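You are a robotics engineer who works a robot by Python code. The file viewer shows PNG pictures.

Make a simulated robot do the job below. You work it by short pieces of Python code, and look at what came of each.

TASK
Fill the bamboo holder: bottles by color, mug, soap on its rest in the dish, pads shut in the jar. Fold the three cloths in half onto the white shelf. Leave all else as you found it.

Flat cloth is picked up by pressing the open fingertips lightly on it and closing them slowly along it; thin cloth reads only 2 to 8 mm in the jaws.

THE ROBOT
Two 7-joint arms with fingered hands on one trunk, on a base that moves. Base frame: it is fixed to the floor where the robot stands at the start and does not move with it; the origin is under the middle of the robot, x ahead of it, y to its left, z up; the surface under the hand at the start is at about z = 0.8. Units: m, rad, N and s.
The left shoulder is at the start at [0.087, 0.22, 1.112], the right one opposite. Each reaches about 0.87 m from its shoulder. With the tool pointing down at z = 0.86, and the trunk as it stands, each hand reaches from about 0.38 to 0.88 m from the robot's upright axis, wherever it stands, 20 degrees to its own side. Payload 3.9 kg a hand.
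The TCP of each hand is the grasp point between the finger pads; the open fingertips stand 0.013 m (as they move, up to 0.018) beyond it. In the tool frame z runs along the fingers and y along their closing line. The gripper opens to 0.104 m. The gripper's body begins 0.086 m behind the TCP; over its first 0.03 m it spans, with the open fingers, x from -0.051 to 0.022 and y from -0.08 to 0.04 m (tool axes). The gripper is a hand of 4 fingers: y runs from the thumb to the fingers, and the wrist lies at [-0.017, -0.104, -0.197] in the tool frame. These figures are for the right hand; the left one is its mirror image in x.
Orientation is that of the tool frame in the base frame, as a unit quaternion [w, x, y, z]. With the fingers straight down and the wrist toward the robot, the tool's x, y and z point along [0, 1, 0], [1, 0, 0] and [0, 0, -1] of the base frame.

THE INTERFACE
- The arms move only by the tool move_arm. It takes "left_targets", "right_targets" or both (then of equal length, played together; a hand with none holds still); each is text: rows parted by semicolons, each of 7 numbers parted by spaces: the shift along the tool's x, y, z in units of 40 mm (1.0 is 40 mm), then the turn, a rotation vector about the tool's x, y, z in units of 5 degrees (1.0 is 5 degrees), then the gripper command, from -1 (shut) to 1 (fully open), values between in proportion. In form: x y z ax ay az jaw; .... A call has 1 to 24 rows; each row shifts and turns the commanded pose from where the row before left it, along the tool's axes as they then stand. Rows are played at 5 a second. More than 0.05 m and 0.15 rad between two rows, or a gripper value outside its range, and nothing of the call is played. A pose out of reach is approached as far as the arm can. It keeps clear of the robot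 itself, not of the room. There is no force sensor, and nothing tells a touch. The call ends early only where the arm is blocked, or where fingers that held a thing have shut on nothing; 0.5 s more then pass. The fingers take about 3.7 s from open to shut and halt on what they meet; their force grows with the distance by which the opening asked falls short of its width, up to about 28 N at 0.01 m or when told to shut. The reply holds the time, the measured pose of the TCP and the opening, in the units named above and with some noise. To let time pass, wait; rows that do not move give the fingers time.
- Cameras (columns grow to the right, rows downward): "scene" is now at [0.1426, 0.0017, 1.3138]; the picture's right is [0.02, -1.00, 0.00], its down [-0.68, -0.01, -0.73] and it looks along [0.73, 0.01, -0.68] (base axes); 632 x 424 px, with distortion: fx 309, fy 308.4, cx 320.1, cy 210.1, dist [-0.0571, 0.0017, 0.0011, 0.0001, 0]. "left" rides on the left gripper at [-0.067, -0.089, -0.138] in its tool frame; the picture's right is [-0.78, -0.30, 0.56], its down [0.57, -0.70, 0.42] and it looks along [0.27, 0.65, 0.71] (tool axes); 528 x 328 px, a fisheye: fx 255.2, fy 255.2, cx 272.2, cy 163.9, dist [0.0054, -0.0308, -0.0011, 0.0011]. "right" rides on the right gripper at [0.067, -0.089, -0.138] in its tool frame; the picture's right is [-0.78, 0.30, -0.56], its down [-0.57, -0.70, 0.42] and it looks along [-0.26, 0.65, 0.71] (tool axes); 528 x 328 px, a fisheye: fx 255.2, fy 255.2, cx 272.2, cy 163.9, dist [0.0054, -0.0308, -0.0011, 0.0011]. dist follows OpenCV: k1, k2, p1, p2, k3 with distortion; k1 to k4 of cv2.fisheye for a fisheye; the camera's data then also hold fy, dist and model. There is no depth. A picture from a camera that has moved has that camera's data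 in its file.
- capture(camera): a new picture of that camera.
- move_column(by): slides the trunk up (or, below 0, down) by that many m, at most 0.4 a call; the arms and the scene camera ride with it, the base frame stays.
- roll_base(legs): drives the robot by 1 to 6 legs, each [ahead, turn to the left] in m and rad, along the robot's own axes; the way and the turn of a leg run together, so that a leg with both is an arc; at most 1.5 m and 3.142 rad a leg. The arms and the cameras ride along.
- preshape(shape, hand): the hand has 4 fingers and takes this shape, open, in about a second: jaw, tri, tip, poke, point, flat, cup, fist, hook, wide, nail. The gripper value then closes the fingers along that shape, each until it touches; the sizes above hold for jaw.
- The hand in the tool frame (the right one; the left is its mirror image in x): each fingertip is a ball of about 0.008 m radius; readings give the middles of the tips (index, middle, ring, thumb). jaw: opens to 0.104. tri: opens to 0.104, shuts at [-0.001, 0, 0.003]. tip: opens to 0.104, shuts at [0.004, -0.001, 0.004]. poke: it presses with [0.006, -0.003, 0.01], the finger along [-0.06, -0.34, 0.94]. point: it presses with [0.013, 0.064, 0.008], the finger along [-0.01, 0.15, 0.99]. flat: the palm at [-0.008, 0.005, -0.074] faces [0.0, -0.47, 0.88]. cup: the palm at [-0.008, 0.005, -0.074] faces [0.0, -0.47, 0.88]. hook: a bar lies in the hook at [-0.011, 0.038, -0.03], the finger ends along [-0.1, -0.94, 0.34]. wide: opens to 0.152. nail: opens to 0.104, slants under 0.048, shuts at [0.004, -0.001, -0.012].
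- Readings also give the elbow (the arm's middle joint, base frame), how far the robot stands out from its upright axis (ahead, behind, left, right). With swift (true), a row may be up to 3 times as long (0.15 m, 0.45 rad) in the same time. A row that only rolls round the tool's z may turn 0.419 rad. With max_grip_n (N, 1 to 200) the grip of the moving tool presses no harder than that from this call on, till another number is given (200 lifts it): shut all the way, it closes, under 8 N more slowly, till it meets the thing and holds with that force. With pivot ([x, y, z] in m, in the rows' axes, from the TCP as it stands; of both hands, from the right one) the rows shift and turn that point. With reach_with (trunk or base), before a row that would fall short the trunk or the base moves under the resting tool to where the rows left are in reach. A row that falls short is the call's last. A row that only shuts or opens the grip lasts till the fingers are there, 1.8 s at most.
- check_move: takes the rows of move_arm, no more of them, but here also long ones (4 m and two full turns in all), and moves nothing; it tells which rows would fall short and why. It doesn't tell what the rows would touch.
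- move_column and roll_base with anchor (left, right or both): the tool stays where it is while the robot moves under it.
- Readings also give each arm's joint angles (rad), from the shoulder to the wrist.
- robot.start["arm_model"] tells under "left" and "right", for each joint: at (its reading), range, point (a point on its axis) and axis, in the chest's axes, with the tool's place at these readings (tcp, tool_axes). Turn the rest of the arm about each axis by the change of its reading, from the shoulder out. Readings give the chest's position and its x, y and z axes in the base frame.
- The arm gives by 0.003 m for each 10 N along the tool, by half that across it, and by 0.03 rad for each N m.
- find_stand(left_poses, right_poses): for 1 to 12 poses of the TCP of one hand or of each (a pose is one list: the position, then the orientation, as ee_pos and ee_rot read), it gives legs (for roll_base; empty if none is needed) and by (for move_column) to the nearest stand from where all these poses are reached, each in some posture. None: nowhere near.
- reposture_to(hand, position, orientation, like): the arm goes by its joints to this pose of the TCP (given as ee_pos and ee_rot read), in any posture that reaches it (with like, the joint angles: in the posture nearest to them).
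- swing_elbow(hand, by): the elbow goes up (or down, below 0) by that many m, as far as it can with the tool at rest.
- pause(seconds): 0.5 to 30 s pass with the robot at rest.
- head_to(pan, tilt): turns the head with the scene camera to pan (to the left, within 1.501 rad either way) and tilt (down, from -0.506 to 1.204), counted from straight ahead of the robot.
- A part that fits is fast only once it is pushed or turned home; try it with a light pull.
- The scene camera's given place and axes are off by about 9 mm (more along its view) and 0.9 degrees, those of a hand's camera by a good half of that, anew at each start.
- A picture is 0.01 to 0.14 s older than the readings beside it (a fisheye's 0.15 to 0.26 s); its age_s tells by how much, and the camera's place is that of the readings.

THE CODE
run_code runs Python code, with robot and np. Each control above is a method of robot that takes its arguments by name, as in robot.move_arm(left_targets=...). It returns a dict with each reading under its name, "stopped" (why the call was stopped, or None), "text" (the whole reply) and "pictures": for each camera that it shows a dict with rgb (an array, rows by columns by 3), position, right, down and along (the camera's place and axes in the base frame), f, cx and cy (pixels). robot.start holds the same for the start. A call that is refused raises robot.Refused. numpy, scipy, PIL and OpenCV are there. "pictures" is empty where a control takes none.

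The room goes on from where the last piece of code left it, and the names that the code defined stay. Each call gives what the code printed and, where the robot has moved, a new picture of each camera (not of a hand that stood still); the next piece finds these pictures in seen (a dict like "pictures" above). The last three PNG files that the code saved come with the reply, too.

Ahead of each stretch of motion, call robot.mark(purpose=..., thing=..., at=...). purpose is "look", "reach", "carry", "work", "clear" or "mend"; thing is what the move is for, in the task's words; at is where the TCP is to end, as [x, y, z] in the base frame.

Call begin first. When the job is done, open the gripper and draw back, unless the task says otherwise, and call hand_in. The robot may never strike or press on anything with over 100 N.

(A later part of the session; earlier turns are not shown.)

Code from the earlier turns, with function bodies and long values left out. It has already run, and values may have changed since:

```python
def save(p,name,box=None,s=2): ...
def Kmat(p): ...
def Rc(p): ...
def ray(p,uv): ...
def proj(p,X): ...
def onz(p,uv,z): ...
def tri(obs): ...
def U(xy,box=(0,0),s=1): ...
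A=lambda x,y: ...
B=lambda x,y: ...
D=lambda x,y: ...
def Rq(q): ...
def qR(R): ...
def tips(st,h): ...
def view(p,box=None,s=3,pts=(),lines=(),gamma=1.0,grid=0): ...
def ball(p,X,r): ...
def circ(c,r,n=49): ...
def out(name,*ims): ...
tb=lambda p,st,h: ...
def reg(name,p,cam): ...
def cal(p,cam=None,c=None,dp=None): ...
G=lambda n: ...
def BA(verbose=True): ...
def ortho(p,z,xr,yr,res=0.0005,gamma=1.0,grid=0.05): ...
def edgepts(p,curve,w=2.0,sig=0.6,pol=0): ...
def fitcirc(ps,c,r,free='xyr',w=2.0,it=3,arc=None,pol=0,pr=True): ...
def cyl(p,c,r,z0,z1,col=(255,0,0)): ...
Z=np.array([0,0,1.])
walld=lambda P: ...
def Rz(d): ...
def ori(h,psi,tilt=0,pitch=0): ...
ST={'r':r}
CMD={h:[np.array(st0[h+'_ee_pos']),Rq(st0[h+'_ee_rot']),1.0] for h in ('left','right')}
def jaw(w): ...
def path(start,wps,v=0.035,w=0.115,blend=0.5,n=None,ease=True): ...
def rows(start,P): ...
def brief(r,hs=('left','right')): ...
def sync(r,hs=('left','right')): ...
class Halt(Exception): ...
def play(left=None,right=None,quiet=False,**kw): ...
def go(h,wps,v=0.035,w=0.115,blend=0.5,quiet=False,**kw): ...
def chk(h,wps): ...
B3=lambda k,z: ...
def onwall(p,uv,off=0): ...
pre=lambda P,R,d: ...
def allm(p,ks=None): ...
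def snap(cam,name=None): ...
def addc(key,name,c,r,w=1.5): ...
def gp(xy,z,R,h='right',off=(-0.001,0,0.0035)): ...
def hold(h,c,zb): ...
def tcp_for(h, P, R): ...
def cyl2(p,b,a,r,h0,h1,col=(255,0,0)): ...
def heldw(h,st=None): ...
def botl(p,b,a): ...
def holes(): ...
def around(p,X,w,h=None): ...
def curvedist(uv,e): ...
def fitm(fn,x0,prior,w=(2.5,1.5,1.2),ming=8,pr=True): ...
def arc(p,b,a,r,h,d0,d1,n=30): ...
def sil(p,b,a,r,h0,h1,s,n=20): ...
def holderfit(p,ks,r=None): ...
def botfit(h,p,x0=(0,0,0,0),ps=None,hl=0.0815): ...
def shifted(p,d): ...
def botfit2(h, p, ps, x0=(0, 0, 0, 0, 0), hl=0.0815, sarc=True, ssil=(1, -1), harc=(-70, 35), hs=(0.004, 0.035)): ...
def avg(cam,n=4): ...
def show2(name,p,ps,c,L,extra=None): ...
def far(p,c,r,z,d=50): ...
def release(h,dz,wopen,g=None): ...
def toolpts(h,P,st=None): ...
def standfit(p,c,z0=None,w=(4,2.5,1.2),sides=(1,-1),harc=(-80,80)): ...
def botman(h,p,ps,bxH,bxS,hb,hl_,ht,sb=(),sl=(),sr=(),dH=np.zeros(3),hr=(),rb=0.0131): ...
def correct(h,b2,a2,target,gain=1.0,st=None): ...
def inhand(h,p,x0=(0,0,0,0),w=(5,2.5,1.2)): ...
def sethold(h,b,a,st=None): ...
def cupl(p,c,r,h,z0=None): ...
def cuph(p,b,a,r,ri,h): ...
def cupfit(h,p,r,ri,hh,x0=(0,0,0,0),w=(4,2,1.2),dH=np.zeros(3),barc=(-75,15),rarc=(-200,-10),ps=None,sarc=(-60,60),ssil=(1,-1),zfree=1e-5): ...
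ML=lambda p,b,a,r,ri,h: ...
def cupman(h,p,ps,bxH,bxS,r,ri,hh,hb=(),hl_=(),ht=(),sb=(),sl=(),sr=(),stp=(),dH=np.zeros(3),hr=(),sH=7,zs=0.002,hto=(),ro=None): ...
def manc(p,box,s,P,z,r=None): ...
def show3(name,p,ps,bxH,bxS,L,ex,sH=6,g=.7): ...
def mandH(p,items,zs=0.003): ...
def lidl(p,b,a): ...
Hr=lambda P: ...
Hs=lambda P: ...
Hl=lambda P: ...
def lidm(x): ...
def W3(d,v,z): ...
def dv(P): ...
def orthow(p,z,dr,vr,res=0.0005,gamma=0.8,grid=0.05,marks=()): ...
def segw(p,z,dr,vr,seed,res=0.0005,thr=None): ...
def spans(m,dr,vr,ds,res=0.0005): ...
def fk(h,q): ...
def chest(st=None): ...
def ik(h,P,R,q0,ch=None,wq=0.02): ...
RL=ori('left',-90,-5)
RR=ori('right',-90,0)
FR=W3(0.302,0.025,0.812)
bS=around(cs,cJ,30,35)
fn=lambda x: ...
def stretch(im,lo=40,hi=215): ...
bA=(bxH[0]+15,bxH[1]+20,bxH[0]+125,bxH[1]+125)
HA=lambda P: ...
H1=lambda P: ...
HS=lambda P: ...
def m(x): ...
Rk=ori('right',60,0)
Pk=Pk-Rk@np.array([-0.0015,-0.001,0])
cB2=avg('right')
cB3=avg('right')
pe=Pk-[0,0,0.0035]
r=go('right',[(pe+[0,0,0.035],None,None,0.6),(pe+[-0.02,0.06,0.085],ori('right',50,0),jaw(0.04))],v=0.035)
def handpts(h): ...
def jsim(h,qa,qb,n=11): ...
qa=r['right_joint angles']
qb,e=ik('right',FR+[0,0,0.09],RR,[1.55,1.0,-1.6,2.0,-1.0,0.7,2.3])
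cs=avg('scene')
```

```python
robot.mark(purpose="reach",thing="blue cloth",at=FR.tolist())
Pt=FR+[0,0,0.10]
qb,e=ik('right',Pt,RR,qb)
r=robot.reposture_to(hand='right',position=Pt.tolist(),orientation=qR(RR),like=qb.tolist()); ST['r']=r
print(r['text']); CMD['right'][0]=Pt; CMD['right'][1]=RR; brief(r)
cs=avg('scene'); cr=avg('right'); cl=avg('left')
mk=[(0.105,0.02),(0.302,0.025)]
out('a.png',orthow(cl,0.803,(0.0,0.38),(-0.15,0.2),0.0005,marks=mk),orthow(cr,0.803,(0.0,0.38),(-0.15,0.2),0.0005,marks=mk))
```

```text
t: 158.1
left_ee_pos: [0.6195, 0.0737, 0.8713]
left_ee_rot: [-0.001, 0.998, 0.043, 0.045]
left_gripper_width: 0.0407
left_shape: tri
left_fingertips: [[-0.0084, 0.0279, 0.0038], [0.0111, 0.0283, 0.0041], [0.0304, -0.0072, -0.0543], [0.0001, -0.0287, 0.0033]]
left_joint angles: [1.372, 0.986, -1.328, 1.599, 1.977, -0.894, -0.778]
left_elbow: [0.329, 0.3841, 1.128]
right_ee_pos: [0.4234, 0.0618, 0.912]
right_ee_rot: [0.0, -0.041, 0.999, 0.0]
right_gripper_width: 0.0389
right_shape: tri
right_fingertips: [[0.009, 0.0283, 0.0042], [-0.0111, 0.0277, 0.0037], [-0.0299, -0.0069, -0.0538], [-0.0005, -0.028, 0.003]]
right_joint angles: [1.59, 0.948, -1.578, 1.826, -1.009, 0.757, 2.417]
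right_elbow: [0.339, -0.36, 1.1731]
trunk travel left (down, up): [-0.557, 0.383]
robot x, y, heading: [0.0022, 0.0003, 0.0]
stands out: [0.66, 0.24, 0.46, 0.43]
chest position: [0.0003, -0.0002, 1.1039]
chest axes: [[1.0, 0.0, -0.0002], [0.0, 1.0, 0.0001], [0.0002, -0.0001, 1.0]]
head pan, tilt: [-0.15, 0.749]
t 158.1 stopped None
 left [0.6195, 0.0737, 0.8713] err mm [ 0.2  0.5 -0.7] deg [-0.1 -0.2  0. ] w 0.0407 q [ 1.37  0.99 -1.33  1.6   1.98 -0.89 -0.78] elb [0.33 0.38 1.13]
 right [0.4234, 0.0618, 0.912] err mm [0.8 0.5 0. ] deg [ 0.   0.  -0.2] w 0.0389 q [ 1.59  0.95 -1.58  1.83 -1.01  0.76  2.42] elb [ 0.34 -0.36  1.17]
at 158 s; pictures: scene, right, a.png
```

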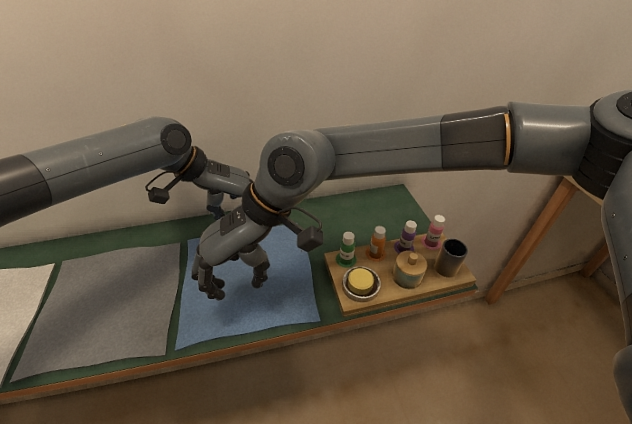

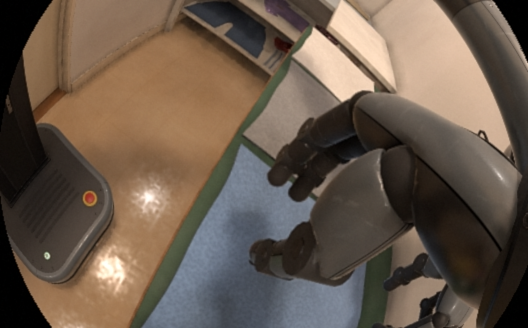

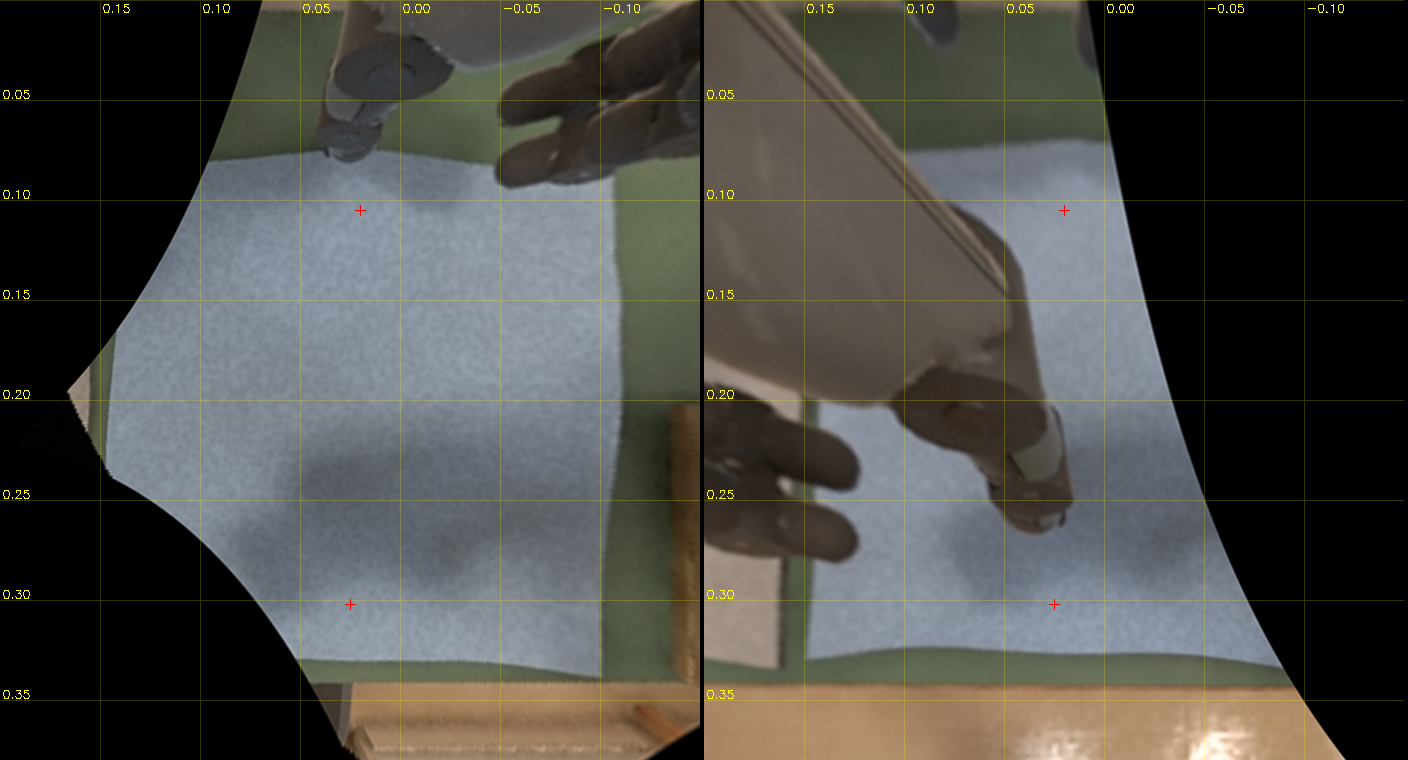

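```python
out('b.png',ortho(cr,0.0,(-0.9,0.7),(-0.3,1.8),0.002,grid=0.2))
FL=W3(0.106,0.0185,0.8115); FR=W3(0.302,0.0245,0.8115)
robot.mark(purpose="reach",thing="blue cloth",at=FL.tolist())
PR=path(CMD['right'],[(FR+[0,0,0.012],RR,jaw(0.04)),(FR,RR,None,0.25)],v=0.03)
PL=path(CMD['left'],[(FL+[0,0,0.012],RL,jaw(0.04)),(FL,RL,None,0.25)],v=0.02,n=len(PR))
r=play(left=PL,right=PR); print(r['left_fingertips'],r['right_fingertips'])
```

```text
t 159.7 stopped None
 left [0.6184, 0.0719, 0.8136] err mm [-0.1  0.3  2.1] deg [-0.3 -0.3  0. ] w 0.0411 q [ 1.28  0.92 -1.35  1.56  1.92 -0.82 -0.82] elb [0.33 0.38 1.1 ]
 right [0.4227, 0.0613, 0.8119] err mm [0.  0.5 0.4] deg [-0.1 -0.1  0. ] w 0.0389 q [ 1.44  0.85 -1.67  1.75 -1.11  0.61  2.34] elb [ 0.35 -0.35  1.12]
[[-0.0084, 0.0279, 0.0038], [0.0111, 0.0283, 0.0041], [0.0304, -0.0072, -0.0543], [0.0005, -0.0304, 0.0031]] [[0.009, 0.0283, 0.0042], [-0.0111, 0.0277, 0.0037], [-0.0299, -0.0069, -0.0538], [-0.0001, -0.029, 0.0029]]
at 160 s; pictures: scene, right, left, b.png
```

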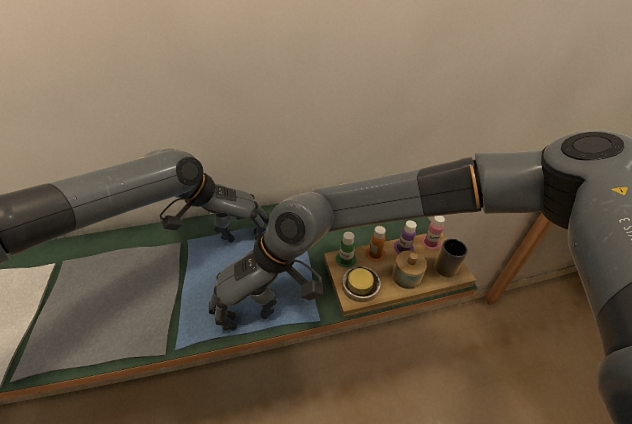

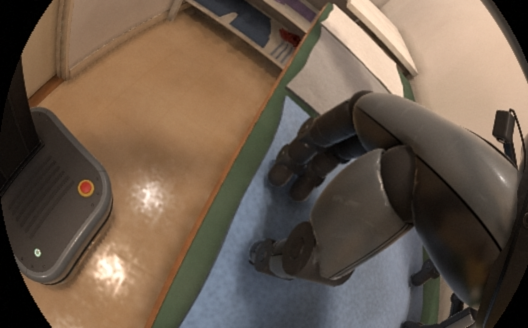

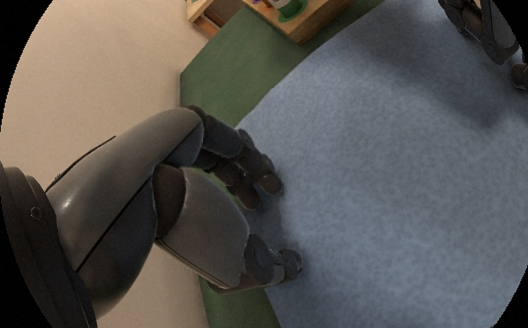

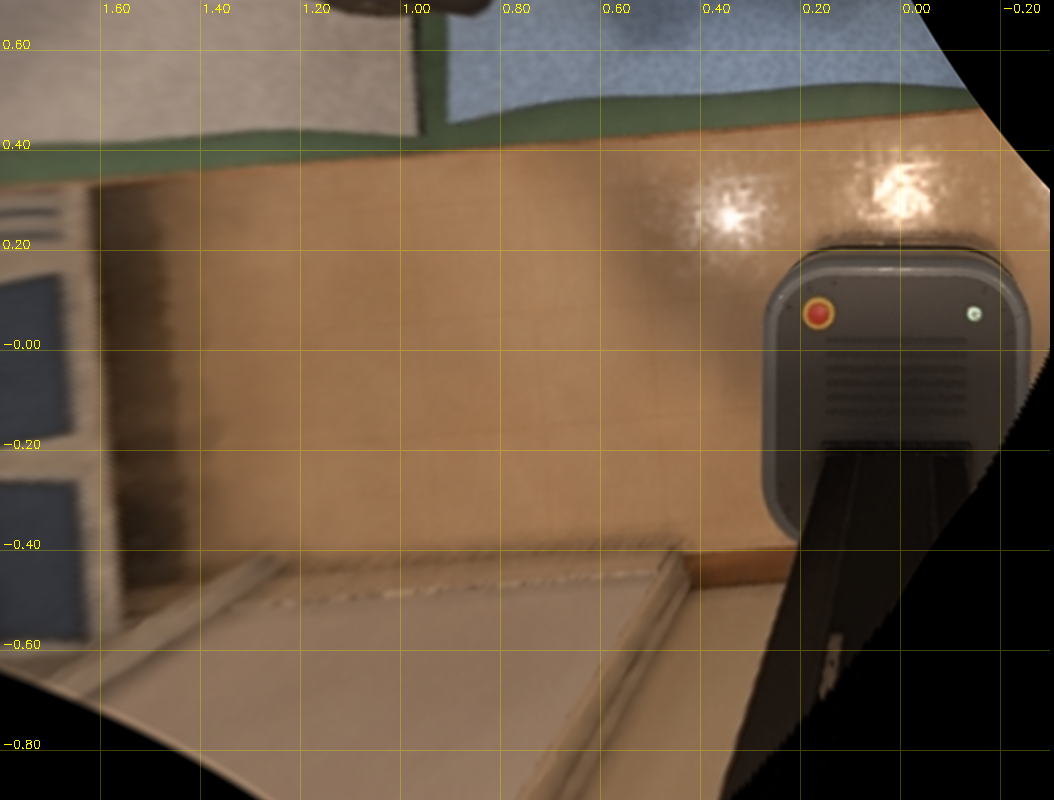

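```python
FR=FR-[0,0,0.0013]
ws=[0.04,0.035,0.03,0.025,0.02,0.015,0.01,0.005,0.0,0.0]
robot.mark(purpose="work",thing="blue cloth",at=FL.tolist())
r=play(left=[(FL,RL,jaw(w)) for w in ws],right=[(FR,RR,jaw(w)) for w in ws],max_grip_n=20); print(r['left_fingertips'],r['right_fingertips'])
cs=avg('scene',2); cr=avg('right',2); cl=avg('left',2)
out('a.png',view(cl,(180,110,400,328),4,gamma=.7),view(cr,(170,110,390,328),4,gamma=.7))
out('b.png',view(cs,(160,190,340,360),6,gamma=.7))
```

```text
t 162.4 stopped None
 left [0.618, 0.0709, 0.8143] err mm [-0.5 -0.7  2.8] deg [-0.2 -0.1 -0.1] w 0.0056 q [ 1.28  0.92 -1.35  1.55  1.92 -0.83 -0.82] elb [0.33 0.38 1.1 ]
 right [0.4224, 0.0615, 0.8127] err mm [-0.3  0.7  2.5] deg [ 0.1 -0.3  0. ] w 0.0059 q [ 1.44  0.85 -1.67  1.75 -1.11  0.61  2.34] elb [ 0.35 -0.35  1.12]
[[-0.0082, 0.0117, 0.0038], [0.0116, 0.0025, 0.0003], [0.0299, -0.0055, -0.0645], [-0.0015, -0.0015, -0.0015]] [[0.0077, 0.0108, 0.0031], [-0.0106, 0.007, 0.0018], [-0.0297, -0.0058, -0.0639], [0.0011, -0.0012, -0.0012]]
at 162 s; pictures: scene, right, left, a.png, b.png
```

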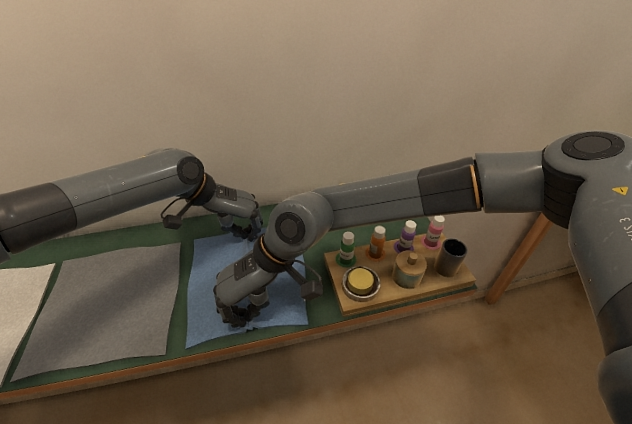

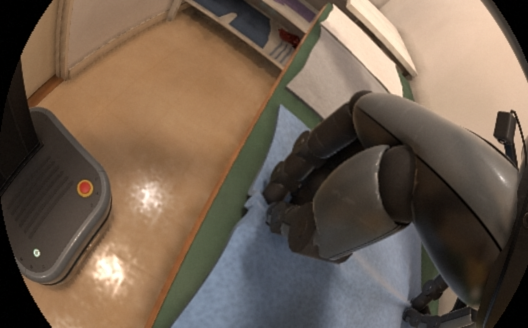

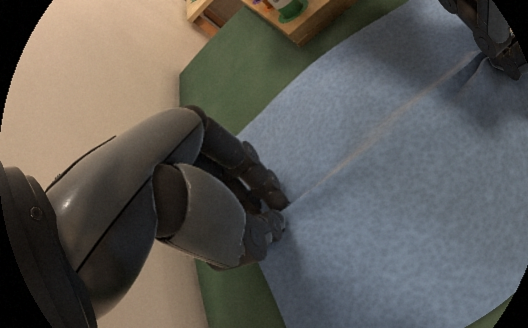

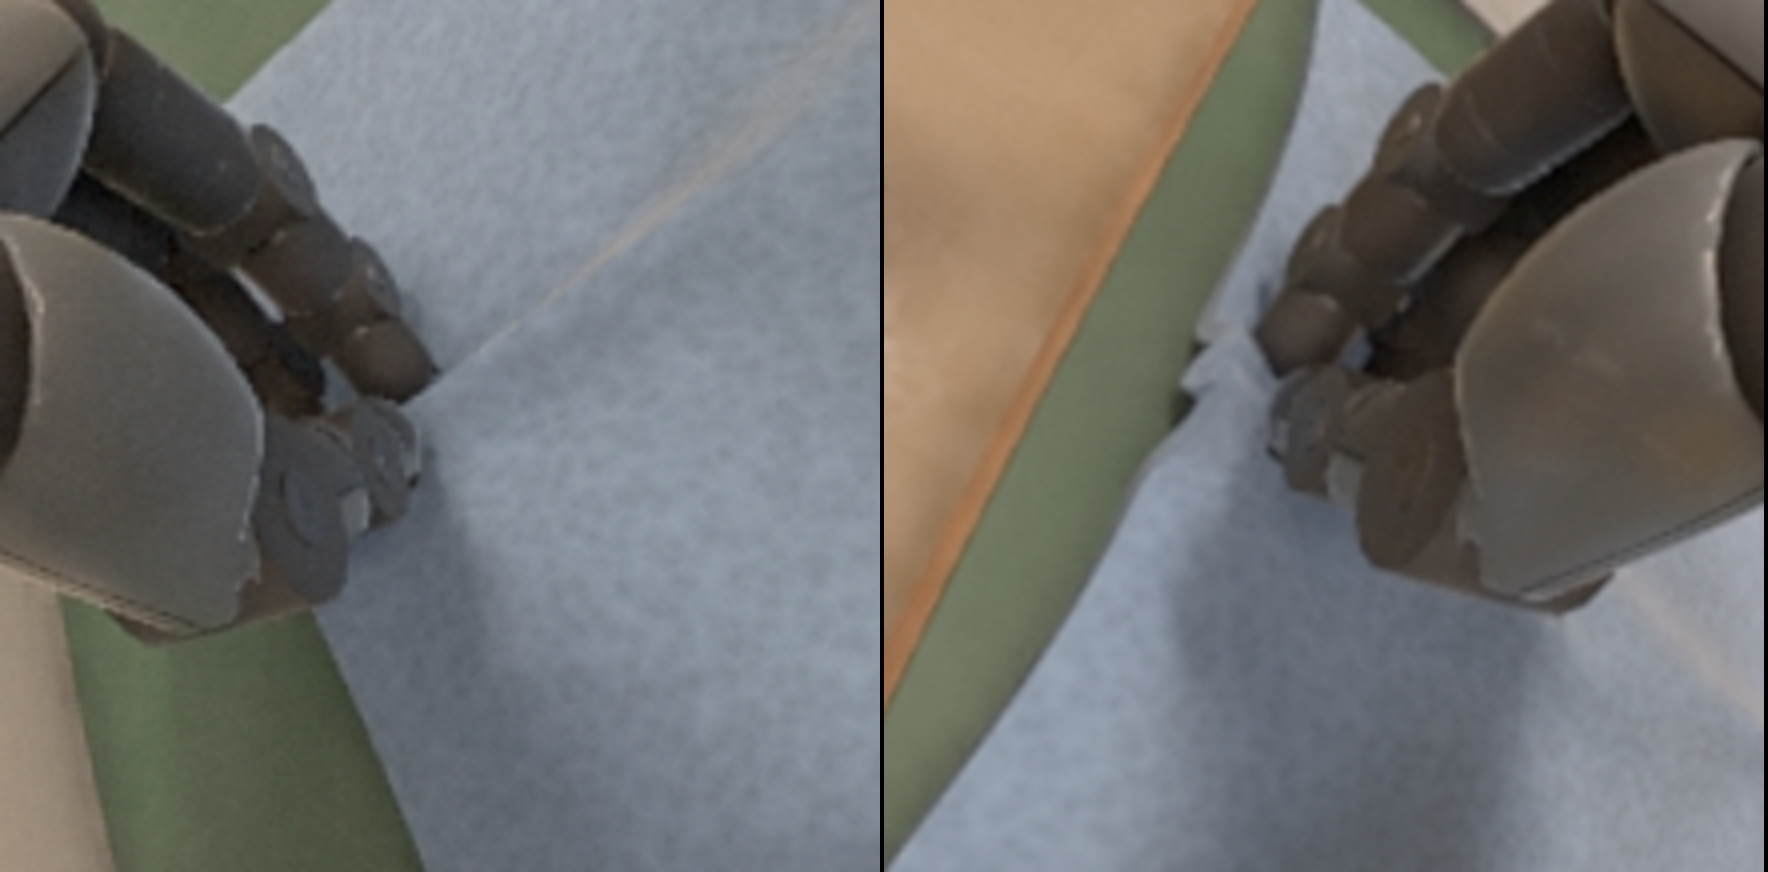

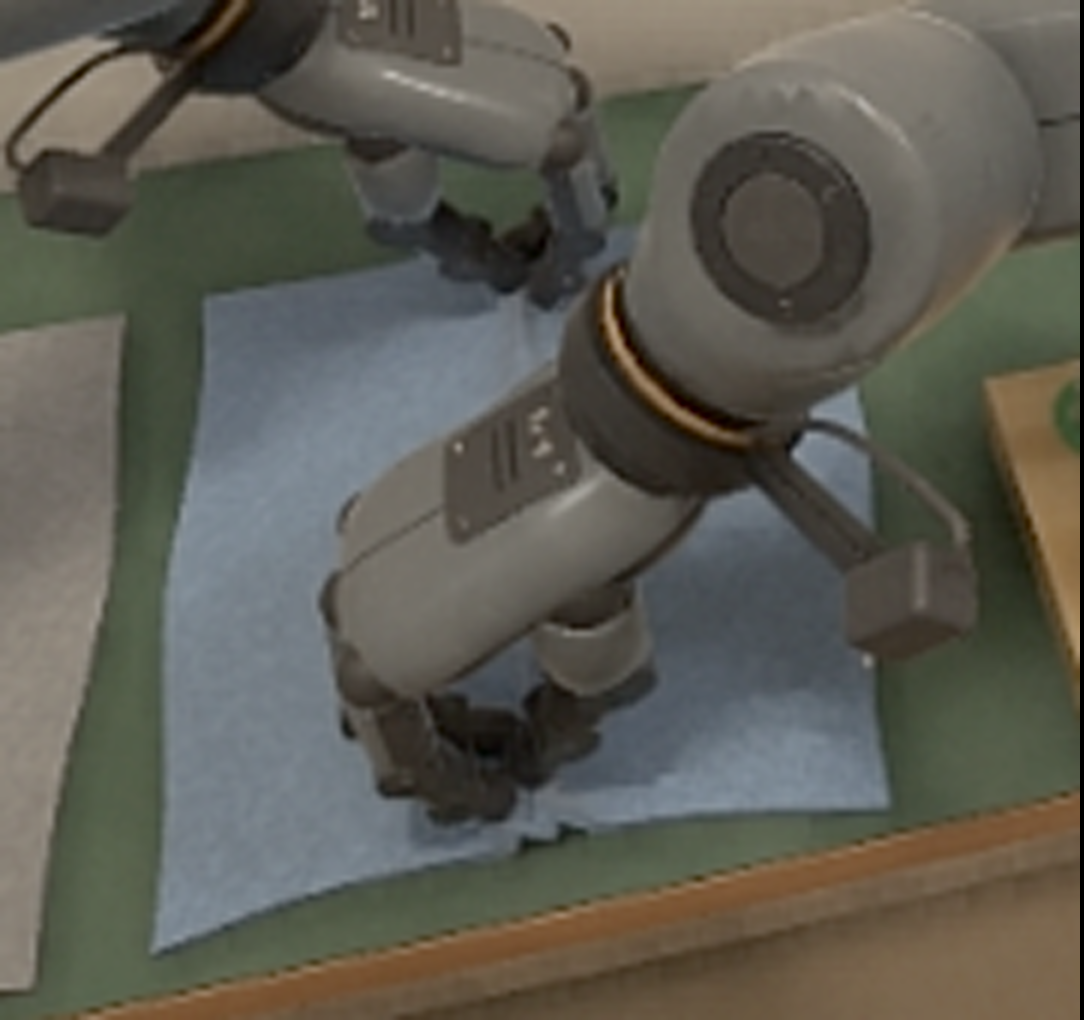

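```python
def both(wl,wr,v=0.03,w=0.1,blend=0.5,**kw):
    n=max(len(path(CMD['left'],wl,v,w,blend)),len(path(CMD['right'],wr,v,w,blend)))
    return play(left=path(CMD['left'],wl,v,w,blend,n=n),right=path(CMD['right'],wr,v,w,blend,n=n),**kw)
robot.mark(purpose="work",thing="blue cloth",at=(FL+[0,0,0.17]).tolist())
r=both([(FL+[0,0,0.02],None,None,0.4),(FL+[0,0,0.17],None,None)],[(FR+[0,0,0.0213],None,None,0.4),(FR+[0,0,0.1713],None,None)],v=0.02)
print(r['left_fingertips'],r['right_fingertips'])
cs=avg('scene',2); cr=avg('right',2); cl=avg('left',2)
out('a.png',view(cl,None,3,gamma=.7)); out('c.png',view(cr,None,3,gamma=.7))
out('b.png',view(cs,(130,120,350,360),4,gamma=.7))
```

```text
t: 164.1
left_ee_pos: [0.6178, 0.0721, 0.8873]
left_ee_rot: [-0.004, 0.998, 0.042, 0.043]
left_gripper_width: 0.0
left_shape: tri
left_fingertips: [[-0.0083, 0.0097, 0.004], [0.0109, -0.0003, -0.0003], [0.0299, -0.0055, -0.0645], [-0.0003, 0.003, 0.0]]
left_joint angles: [1.361, 0.984, -1.285, 1.604, 1.955, -0.932, -0.752]
left_elbow: [0.3289, 0.3841, 1.1319]
right_ee_pos: [0.4225, 0.0608, 0.8868]
right_ee_rot: [0.002, -0.043, 0.999, 0.0]
right_gripper_width: 0.0
right_shape: tri
right_fingertips: [[0.008, 0.0083, 0.0039], [-0.0108, 0.0024, 0.0028], [-0.0296, -0.0077, -0.0569], [0.0017, 0.0, 0.0014]]
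right_joint angles: [1.545, 0.925, -1.606, 1.817, -1.047, 0.71, 2.398]
right_elbow: [0.342, -0.3581, 1.164]
left joints allow a turn about the tool's z of: [2.443, -1.571]
right joints allow a turn about the tool's z of: [0.349, -1.396]
trunk travel left (down, up): [-0.562, 0.378]
robot x, y, heading: [0.0022, 0.0003, 0.0]
stands out: [0.66, 0.24, 0.46, 0.43]
chest position: [-0.0003, 0.0001, 1.1087]
chest axes: [[1.0, 0.0, 0.0003], [0.0, 1.0, 0.0], [-0.0003, 0.0, 1.0]]
head pan, tilt: [-0.15, 0.749]
stopped in row 7 (right hand): the held thing left the tool; the commanded pose is now the measured one
t 164.1 stopped stopped in row 7 (right hand): the held thing left the tool; the commanded pose is now the measured one
 left [0.6178, 0.0721, 0.8873] err mm [ -0.7   0.5 -94.2] deg [ 0.2  0.1 -0.1] w 0.0000 q [ 1.36  0.98 -1.28  1.6   1.96 -0.93 -0.75] elb [0.33 0.38 1.13]
 right [0.4225, 0.0608, 0.8868] err mm [ -0.2  -0.  -94.7] deg [ 0.  -0.2  0. ] w 0.0000 q [ 1.54  0.92 -1.61  1.82 -1.05  0.71  2.4 ] elb [ 0.34 -0.36  1.16]
Traceback (most recent call last):
  File "code82", line 6, in <module>
    r=both([(FL+[0,0,0.02],None,None,0.4),(FL+[0,0,0.17],None,None)],[(FR+[0,0,0.0213],None,None,0.4),(FR+[0,0,0.1713],None,None)],v=0.02)
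  File "code82", line 4, in both
    return play(left=path(CMD['left'],wl,v,w,blend,n=n),right=path(CMD['right'],wr,v,w,blend,n=n),**kw)
  File "code9", line 61, in play
    print(r['text']); brief(r,PP); sync(r,PP); raise Halt(str(r['stopped']))
                                               ^^^^^^^^^^^^^^^^^^^^^^^^^^^^^
Halt: stopped in row 7 (right hand): the held thing left the tool; the commanded pose is now the measured one
at 164 s; pictures: scene, right, left
```

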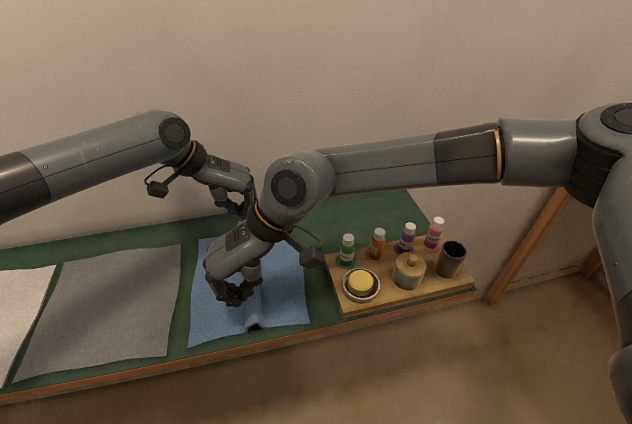

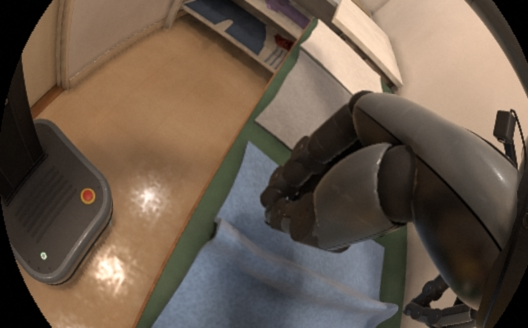

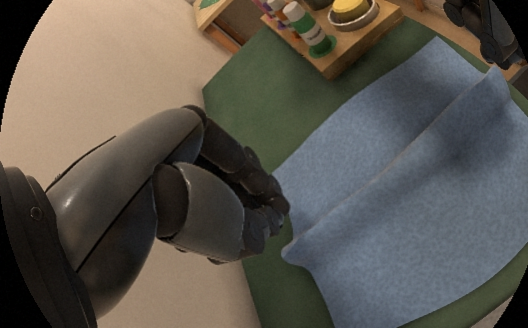

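```python
import inspect
ps=avg('scene',4); pl=avg('left',3); pr=avg('right',3)
from PIL import Image
Image.fromarray(ps['rgb'].astype(np.uint8)).resize((1264,848),Image.LANCZOS).save('s.png')
Image.fromarray(pl['rgb'].astype(np.uint8)).resize((1056,656),Image.LANCZOS).save('l.png')
Image.fromarray(pr['rgb'].astype(np.uint8)).resize((1056,656),Image.LANCZOS).save('r.png')
```

```text
at 164 s; pictures: s.png, l.png, r.png
```

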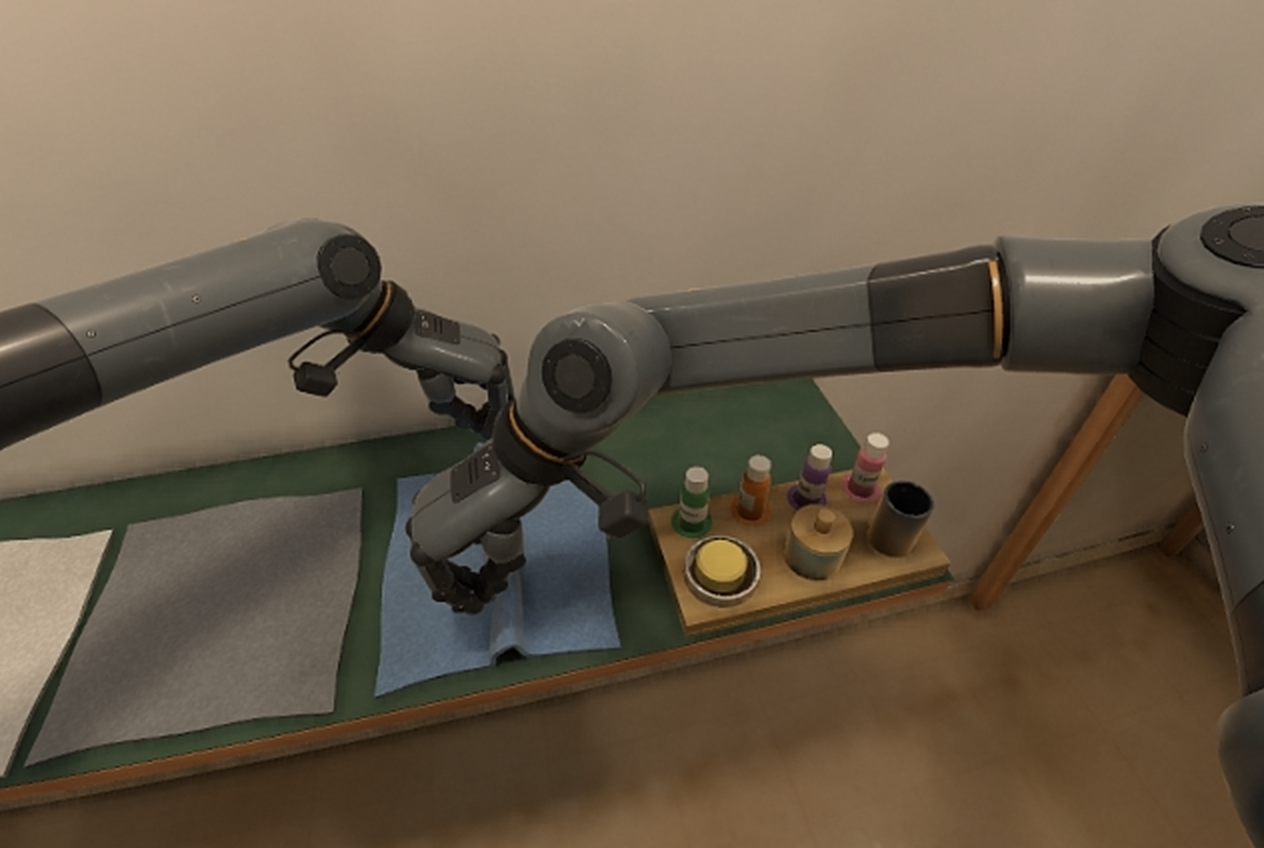

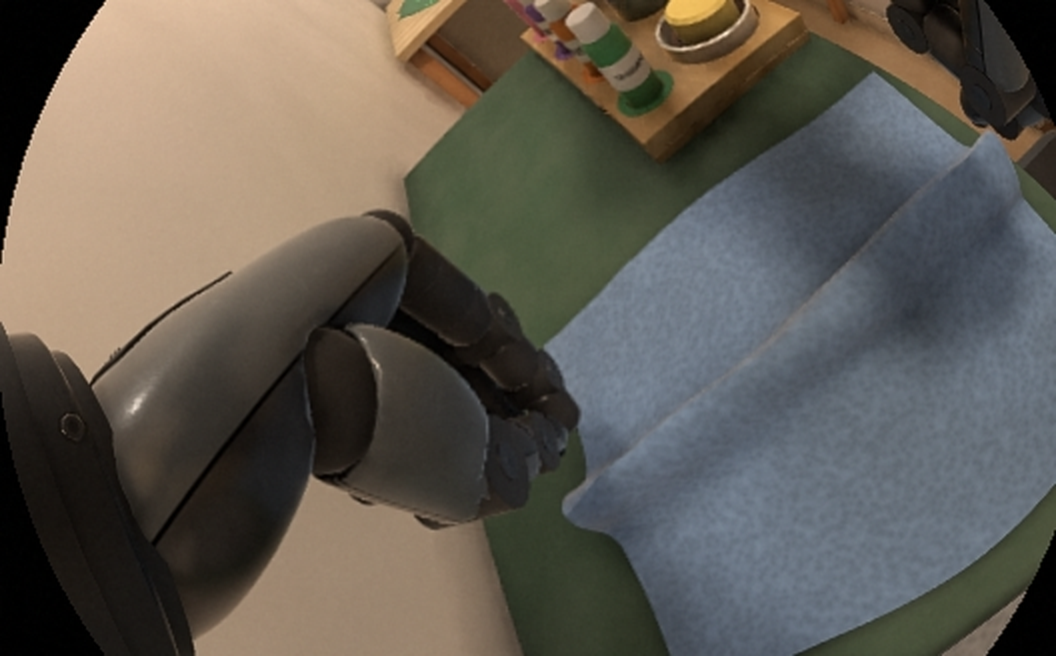

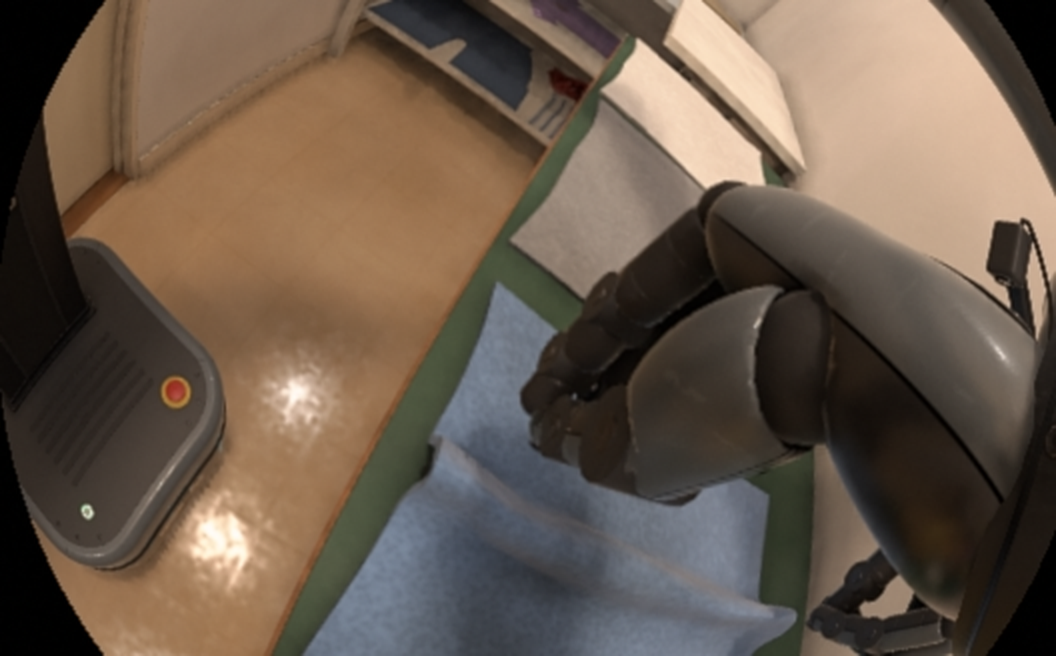

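```python
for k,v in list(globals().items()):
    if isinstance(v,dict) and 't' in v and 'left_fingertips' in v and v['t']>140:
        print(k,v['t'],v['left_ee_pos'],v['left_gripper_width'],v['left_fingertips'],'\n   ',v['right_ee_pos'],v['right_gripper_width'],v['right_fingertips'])
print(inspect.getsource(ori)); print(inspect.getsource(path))
out('a.png',view(ps,(180,280,320,350),8,gamma=0.7))
out('b.png',view(pl,(260,40,528,300),4,gamma=0.8))
out('c.png',view(pr,(170,180,430,328),5,gamma=0.7))
```

```text
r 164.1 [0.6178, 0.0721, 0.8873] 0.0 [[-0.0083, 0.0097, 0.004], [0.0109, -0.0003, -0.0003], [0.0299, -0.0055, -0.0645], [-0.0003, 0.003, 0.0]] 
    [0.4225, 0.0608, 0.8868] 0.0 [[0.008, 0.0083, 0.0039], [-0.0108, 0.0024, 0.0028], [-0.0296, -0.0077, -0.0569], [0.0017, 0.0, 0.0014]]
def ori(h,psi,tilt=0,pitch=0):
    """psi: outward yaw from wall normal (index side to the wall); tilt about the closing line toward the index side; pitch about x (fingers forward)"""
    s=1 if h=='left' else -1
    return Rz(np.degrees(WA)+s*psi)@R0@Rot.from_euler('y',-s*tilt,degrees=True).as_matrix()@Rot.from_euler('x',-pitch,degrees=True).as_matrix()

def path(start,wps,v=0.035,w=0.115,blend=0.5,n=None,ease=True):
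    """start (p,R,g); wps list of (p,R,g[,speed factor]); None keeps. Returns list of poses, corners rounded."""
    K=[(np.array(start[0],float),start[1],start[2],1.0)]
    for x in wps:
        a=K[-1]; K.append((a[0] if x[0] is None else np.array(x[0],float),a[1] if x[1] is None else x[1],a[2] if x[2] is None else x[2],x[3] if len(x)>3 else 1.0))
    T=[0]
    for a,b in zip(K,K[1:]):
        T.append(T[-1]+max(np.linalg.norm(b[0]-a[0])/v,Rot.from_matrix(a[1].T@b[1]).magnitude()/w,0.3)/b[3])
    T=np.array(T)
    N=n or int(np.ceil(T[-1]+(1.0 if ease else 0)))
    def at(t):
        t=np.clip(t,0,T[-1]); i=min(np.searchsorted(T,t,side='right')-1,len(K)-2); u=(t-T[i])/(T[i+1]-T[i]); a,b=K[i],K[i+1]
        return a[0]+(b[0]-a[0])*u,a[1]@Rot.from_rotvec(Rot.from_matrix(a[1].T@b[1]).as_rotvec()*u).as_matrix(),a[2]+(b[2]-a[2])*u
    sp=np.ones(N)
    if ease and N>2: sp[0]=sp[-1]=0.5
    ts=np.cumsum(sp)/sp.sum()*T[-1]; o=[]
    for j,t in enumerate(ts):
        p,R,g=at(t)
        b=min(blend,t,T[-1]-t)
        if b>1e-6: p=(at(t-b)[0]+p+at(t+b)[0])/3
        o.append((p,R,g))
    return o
at 164 s; pictures: a.png, b.png, c.png
```

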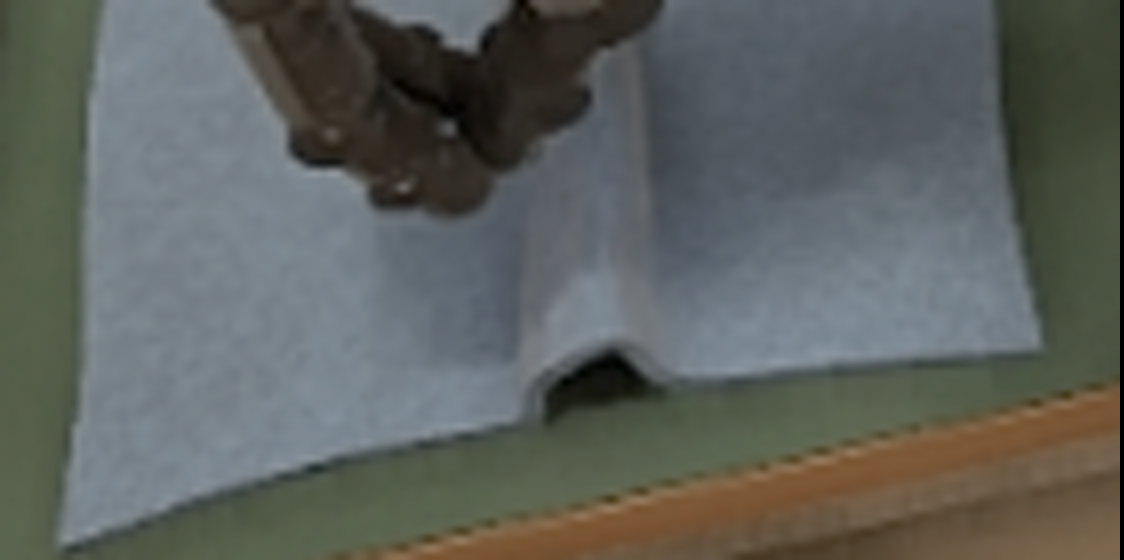

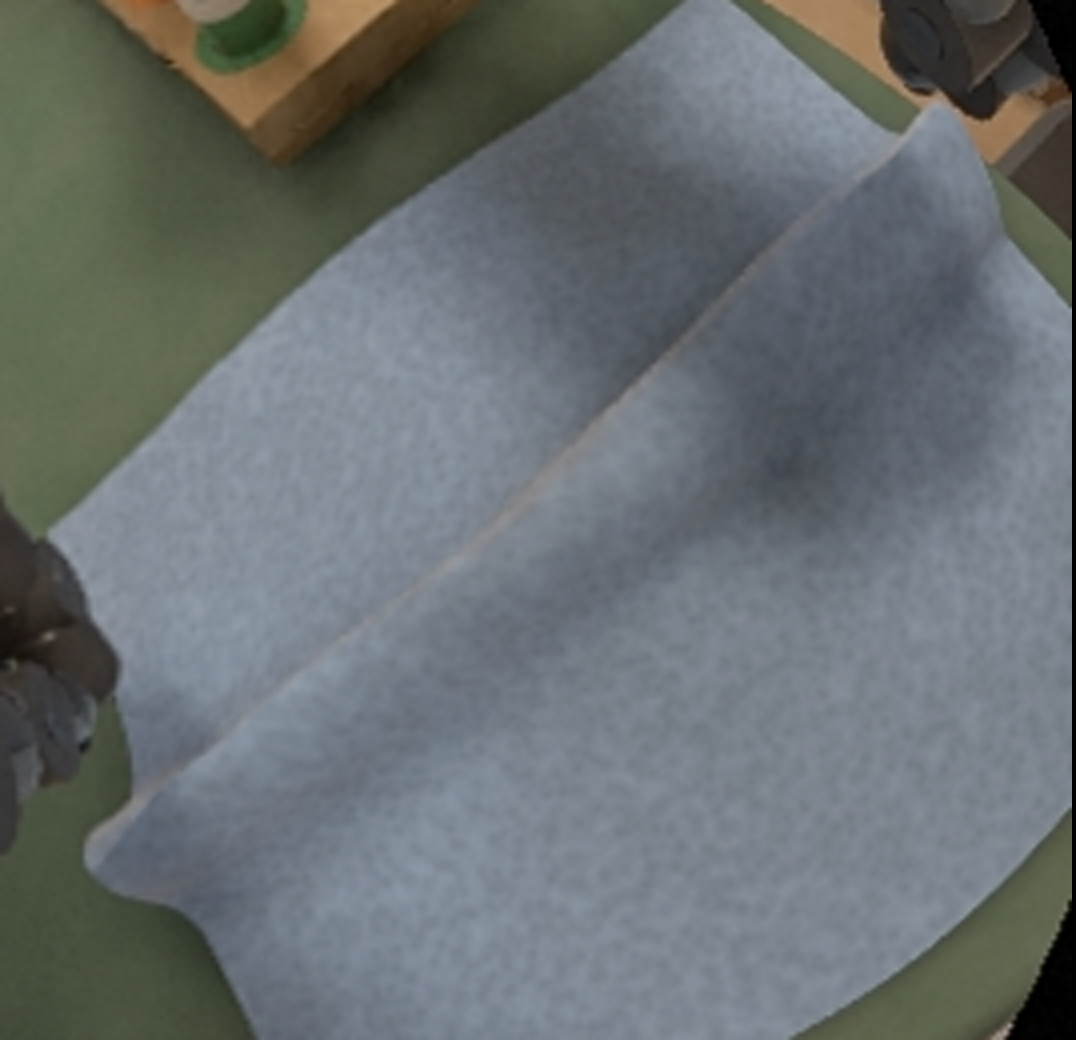

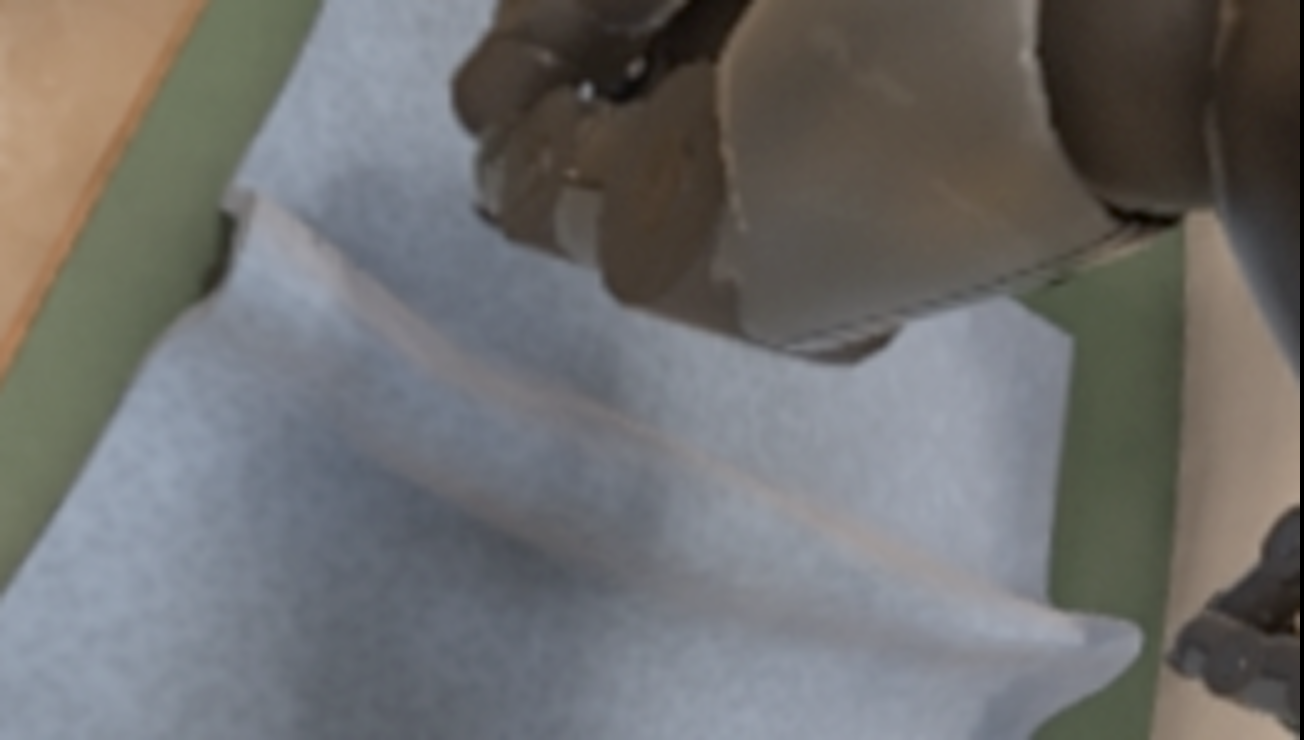

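```python
Xn,e=tri([(ps,U((610,345),(180,280),8)),(pl,U((935,105),(260,40),4)),(pr,U((240,190),(170,180),5))]); print('near apex',Xn,dv(Xn),e)
Xf,e=tri([(pl,U((88,855),(260,40),4)),(pr,U((1140,640),(170,180),5))]); print('far apex',Xf,dv(Xf),e)
for nm,p,uv in [('nearL s',ps,U((60,548),(180,280),8)),('nearR s',ps,U((1043,348),(180,280),8)),('nearR l',pl,U((875,73),(0,0),2)),('nearL r',pr,U((497,283),(0,0),2)),('farR l',pl,U((45,538),(260,40),4)),('farL r',pr,U((1075,340),(170,180),5)),('farL s',ps,U((398,479),(0,0),2)),('baseL',ps,U((535,415),(180,280),8)),('baseR',ps,U((675,385),(180,280),8))]:
    print(nm,np.round(dv(onz(p,uv,0.803)),4))
out('a.png',orthow(ps,0.803,(0,0.38),(-0.15,0.2),0.0007),orthow(pl,0.803,(0,0.38),(-0.15,0.2),0.0007),orthow(pr,0.803,(0,0.38),(-0.15,0.2),0.0007))
print(dv(CMD['left'][0]),dv(CMD['right'][0]))
```

```text
near apex [0.3988 0.0475 0.8377] [0.3269 0.0133] [array([-0.9, -0.8]), array([ 3.6, -0.4]), array([-1.3,  5.6])]
far apex [0.6464 0.0769 0.8429] [0.0777 0.0214] [array([-2.7, -1. ]), array([-1.3, -1.1])]
nearL s [0.3295 0.1326]
nearR s [ 0.333  -0.0785]
nearR l [ 0.3403 -0.0853]
nearL r [0.3283 0.1347]
farR l [ 0.0792 -0.0881]
farL r [0.0639 0.1255]
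farL s [0.0801 0.1205]
baseL [0.3224 0.0324]
baseR [0.3225 0.0019]
[0.1066 0.0191] [0.3022 0.0245]
at 164 s; pictures: a.png
```

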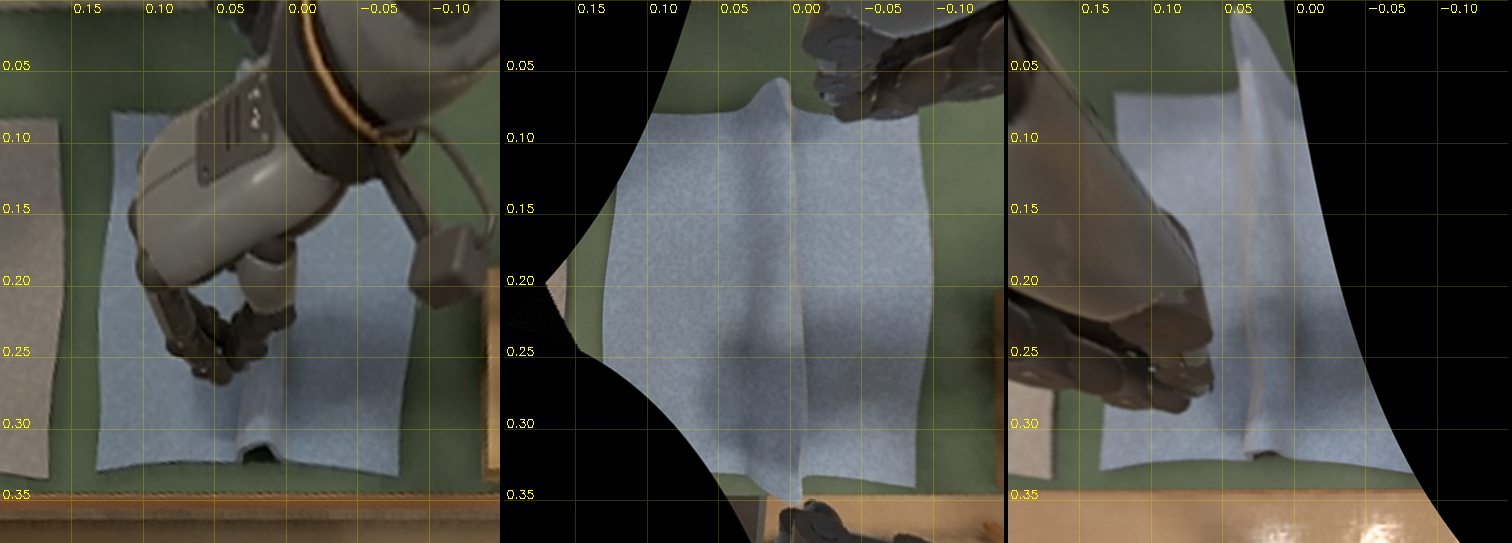

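```python
robot.mark(purpose='mend',thing='blue cloth',at=[float(x) for x in W3(0.302,0.023,0.812)])
r=robot.preshape(shape='tip',hand='right'); ST['r']=r; CMD['right'][2]=1.0
print(r['right_fingertips'],r['right_gripper_width'])
g=jaw(0.046)
PL=W3(0.106,0.019,0.8135); PR=W3(0.300,0.023,0.8125)
CMD['left'][2]=g; CMD['right'][2]=g
wl=[(PL+Z*0.045,RL,g),(PL+Z*0.008,RL,g),(PL,RL,g,0.4)]
wr=[(PR+Z*0.045,RR,g),(PR+Z*0.008,RR,g),(PR,RR,g,0.4)]
r=both(wl,wr,v=0.008,max_grip_n=6)
def show(r):
    for h in ('left','right'):
        T=tips(r,h); print(h,r[h+'_shape'],'w',r[h+'_gripper_width'],'tool',r[h+'_fingertips'],'\n    dvz',np.round(np.c_[dv(T),T[:,2]],4).tolist())
show(r)
```

```text
[[0.0116, 0.0543, 0.0042], [-0.0104, -0.0026, -0.0442], [-0.0299, -0.0076, -0.0547], [0.0004, -0.0563, 0.0022]] 0.0951
t 167.9 stopped None
 left [0.619, 0.0722, 0.8146] err mm [0.6 0.1 1.1] deg [ 0.   0.1 -0.1] w 0.0459 q [ 1.27  0.92 -1.33  1.54  1.91 -0.84 -0.82] elb [0.33 0.38 1.1 ]
 right [0.4253, 0.0596, 0.8128] err mm [0.5 0.1 0.3] deg [-0.1 -0.1  0. ] w 0.0462 q [ 1.43  0.85 -1.67  1.74 -1.11  0.62  2.33] elb [ 0.35 -0.35  1.12]
left tri w 0.0459 tool [[-0.0101, 0.0297, 0.0039], [0.0108, 0.0307, 0.0036], [0.0299, -0.007, -0.054], [-0.0005, -0.0319, 0.0031]] 
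    dvz [[0.1152, -0.0106, 0.8098], [0.0944, -0.0117, 0.8119], [0.0803, 0.026, 0.871], [0.1056, 0.051, 0.8115]]
right tip w 0.0462 tool [[0.0091, 0.0308, 0.0036], [-0.0116, -0.0027, -0.0458], [-0.0294, -0.0073, -0.0534], [0.0, -0.0318, 0.0036]] 
    dvz [[0.3086, 0.0538, 0.8091], [0.288, 0.0205, 0.8586], [0.2702, 0.0159, 0.8663], [0.2995, -0.0088, 0.8093]]
at 168 s; pictures: scene, right, left
```

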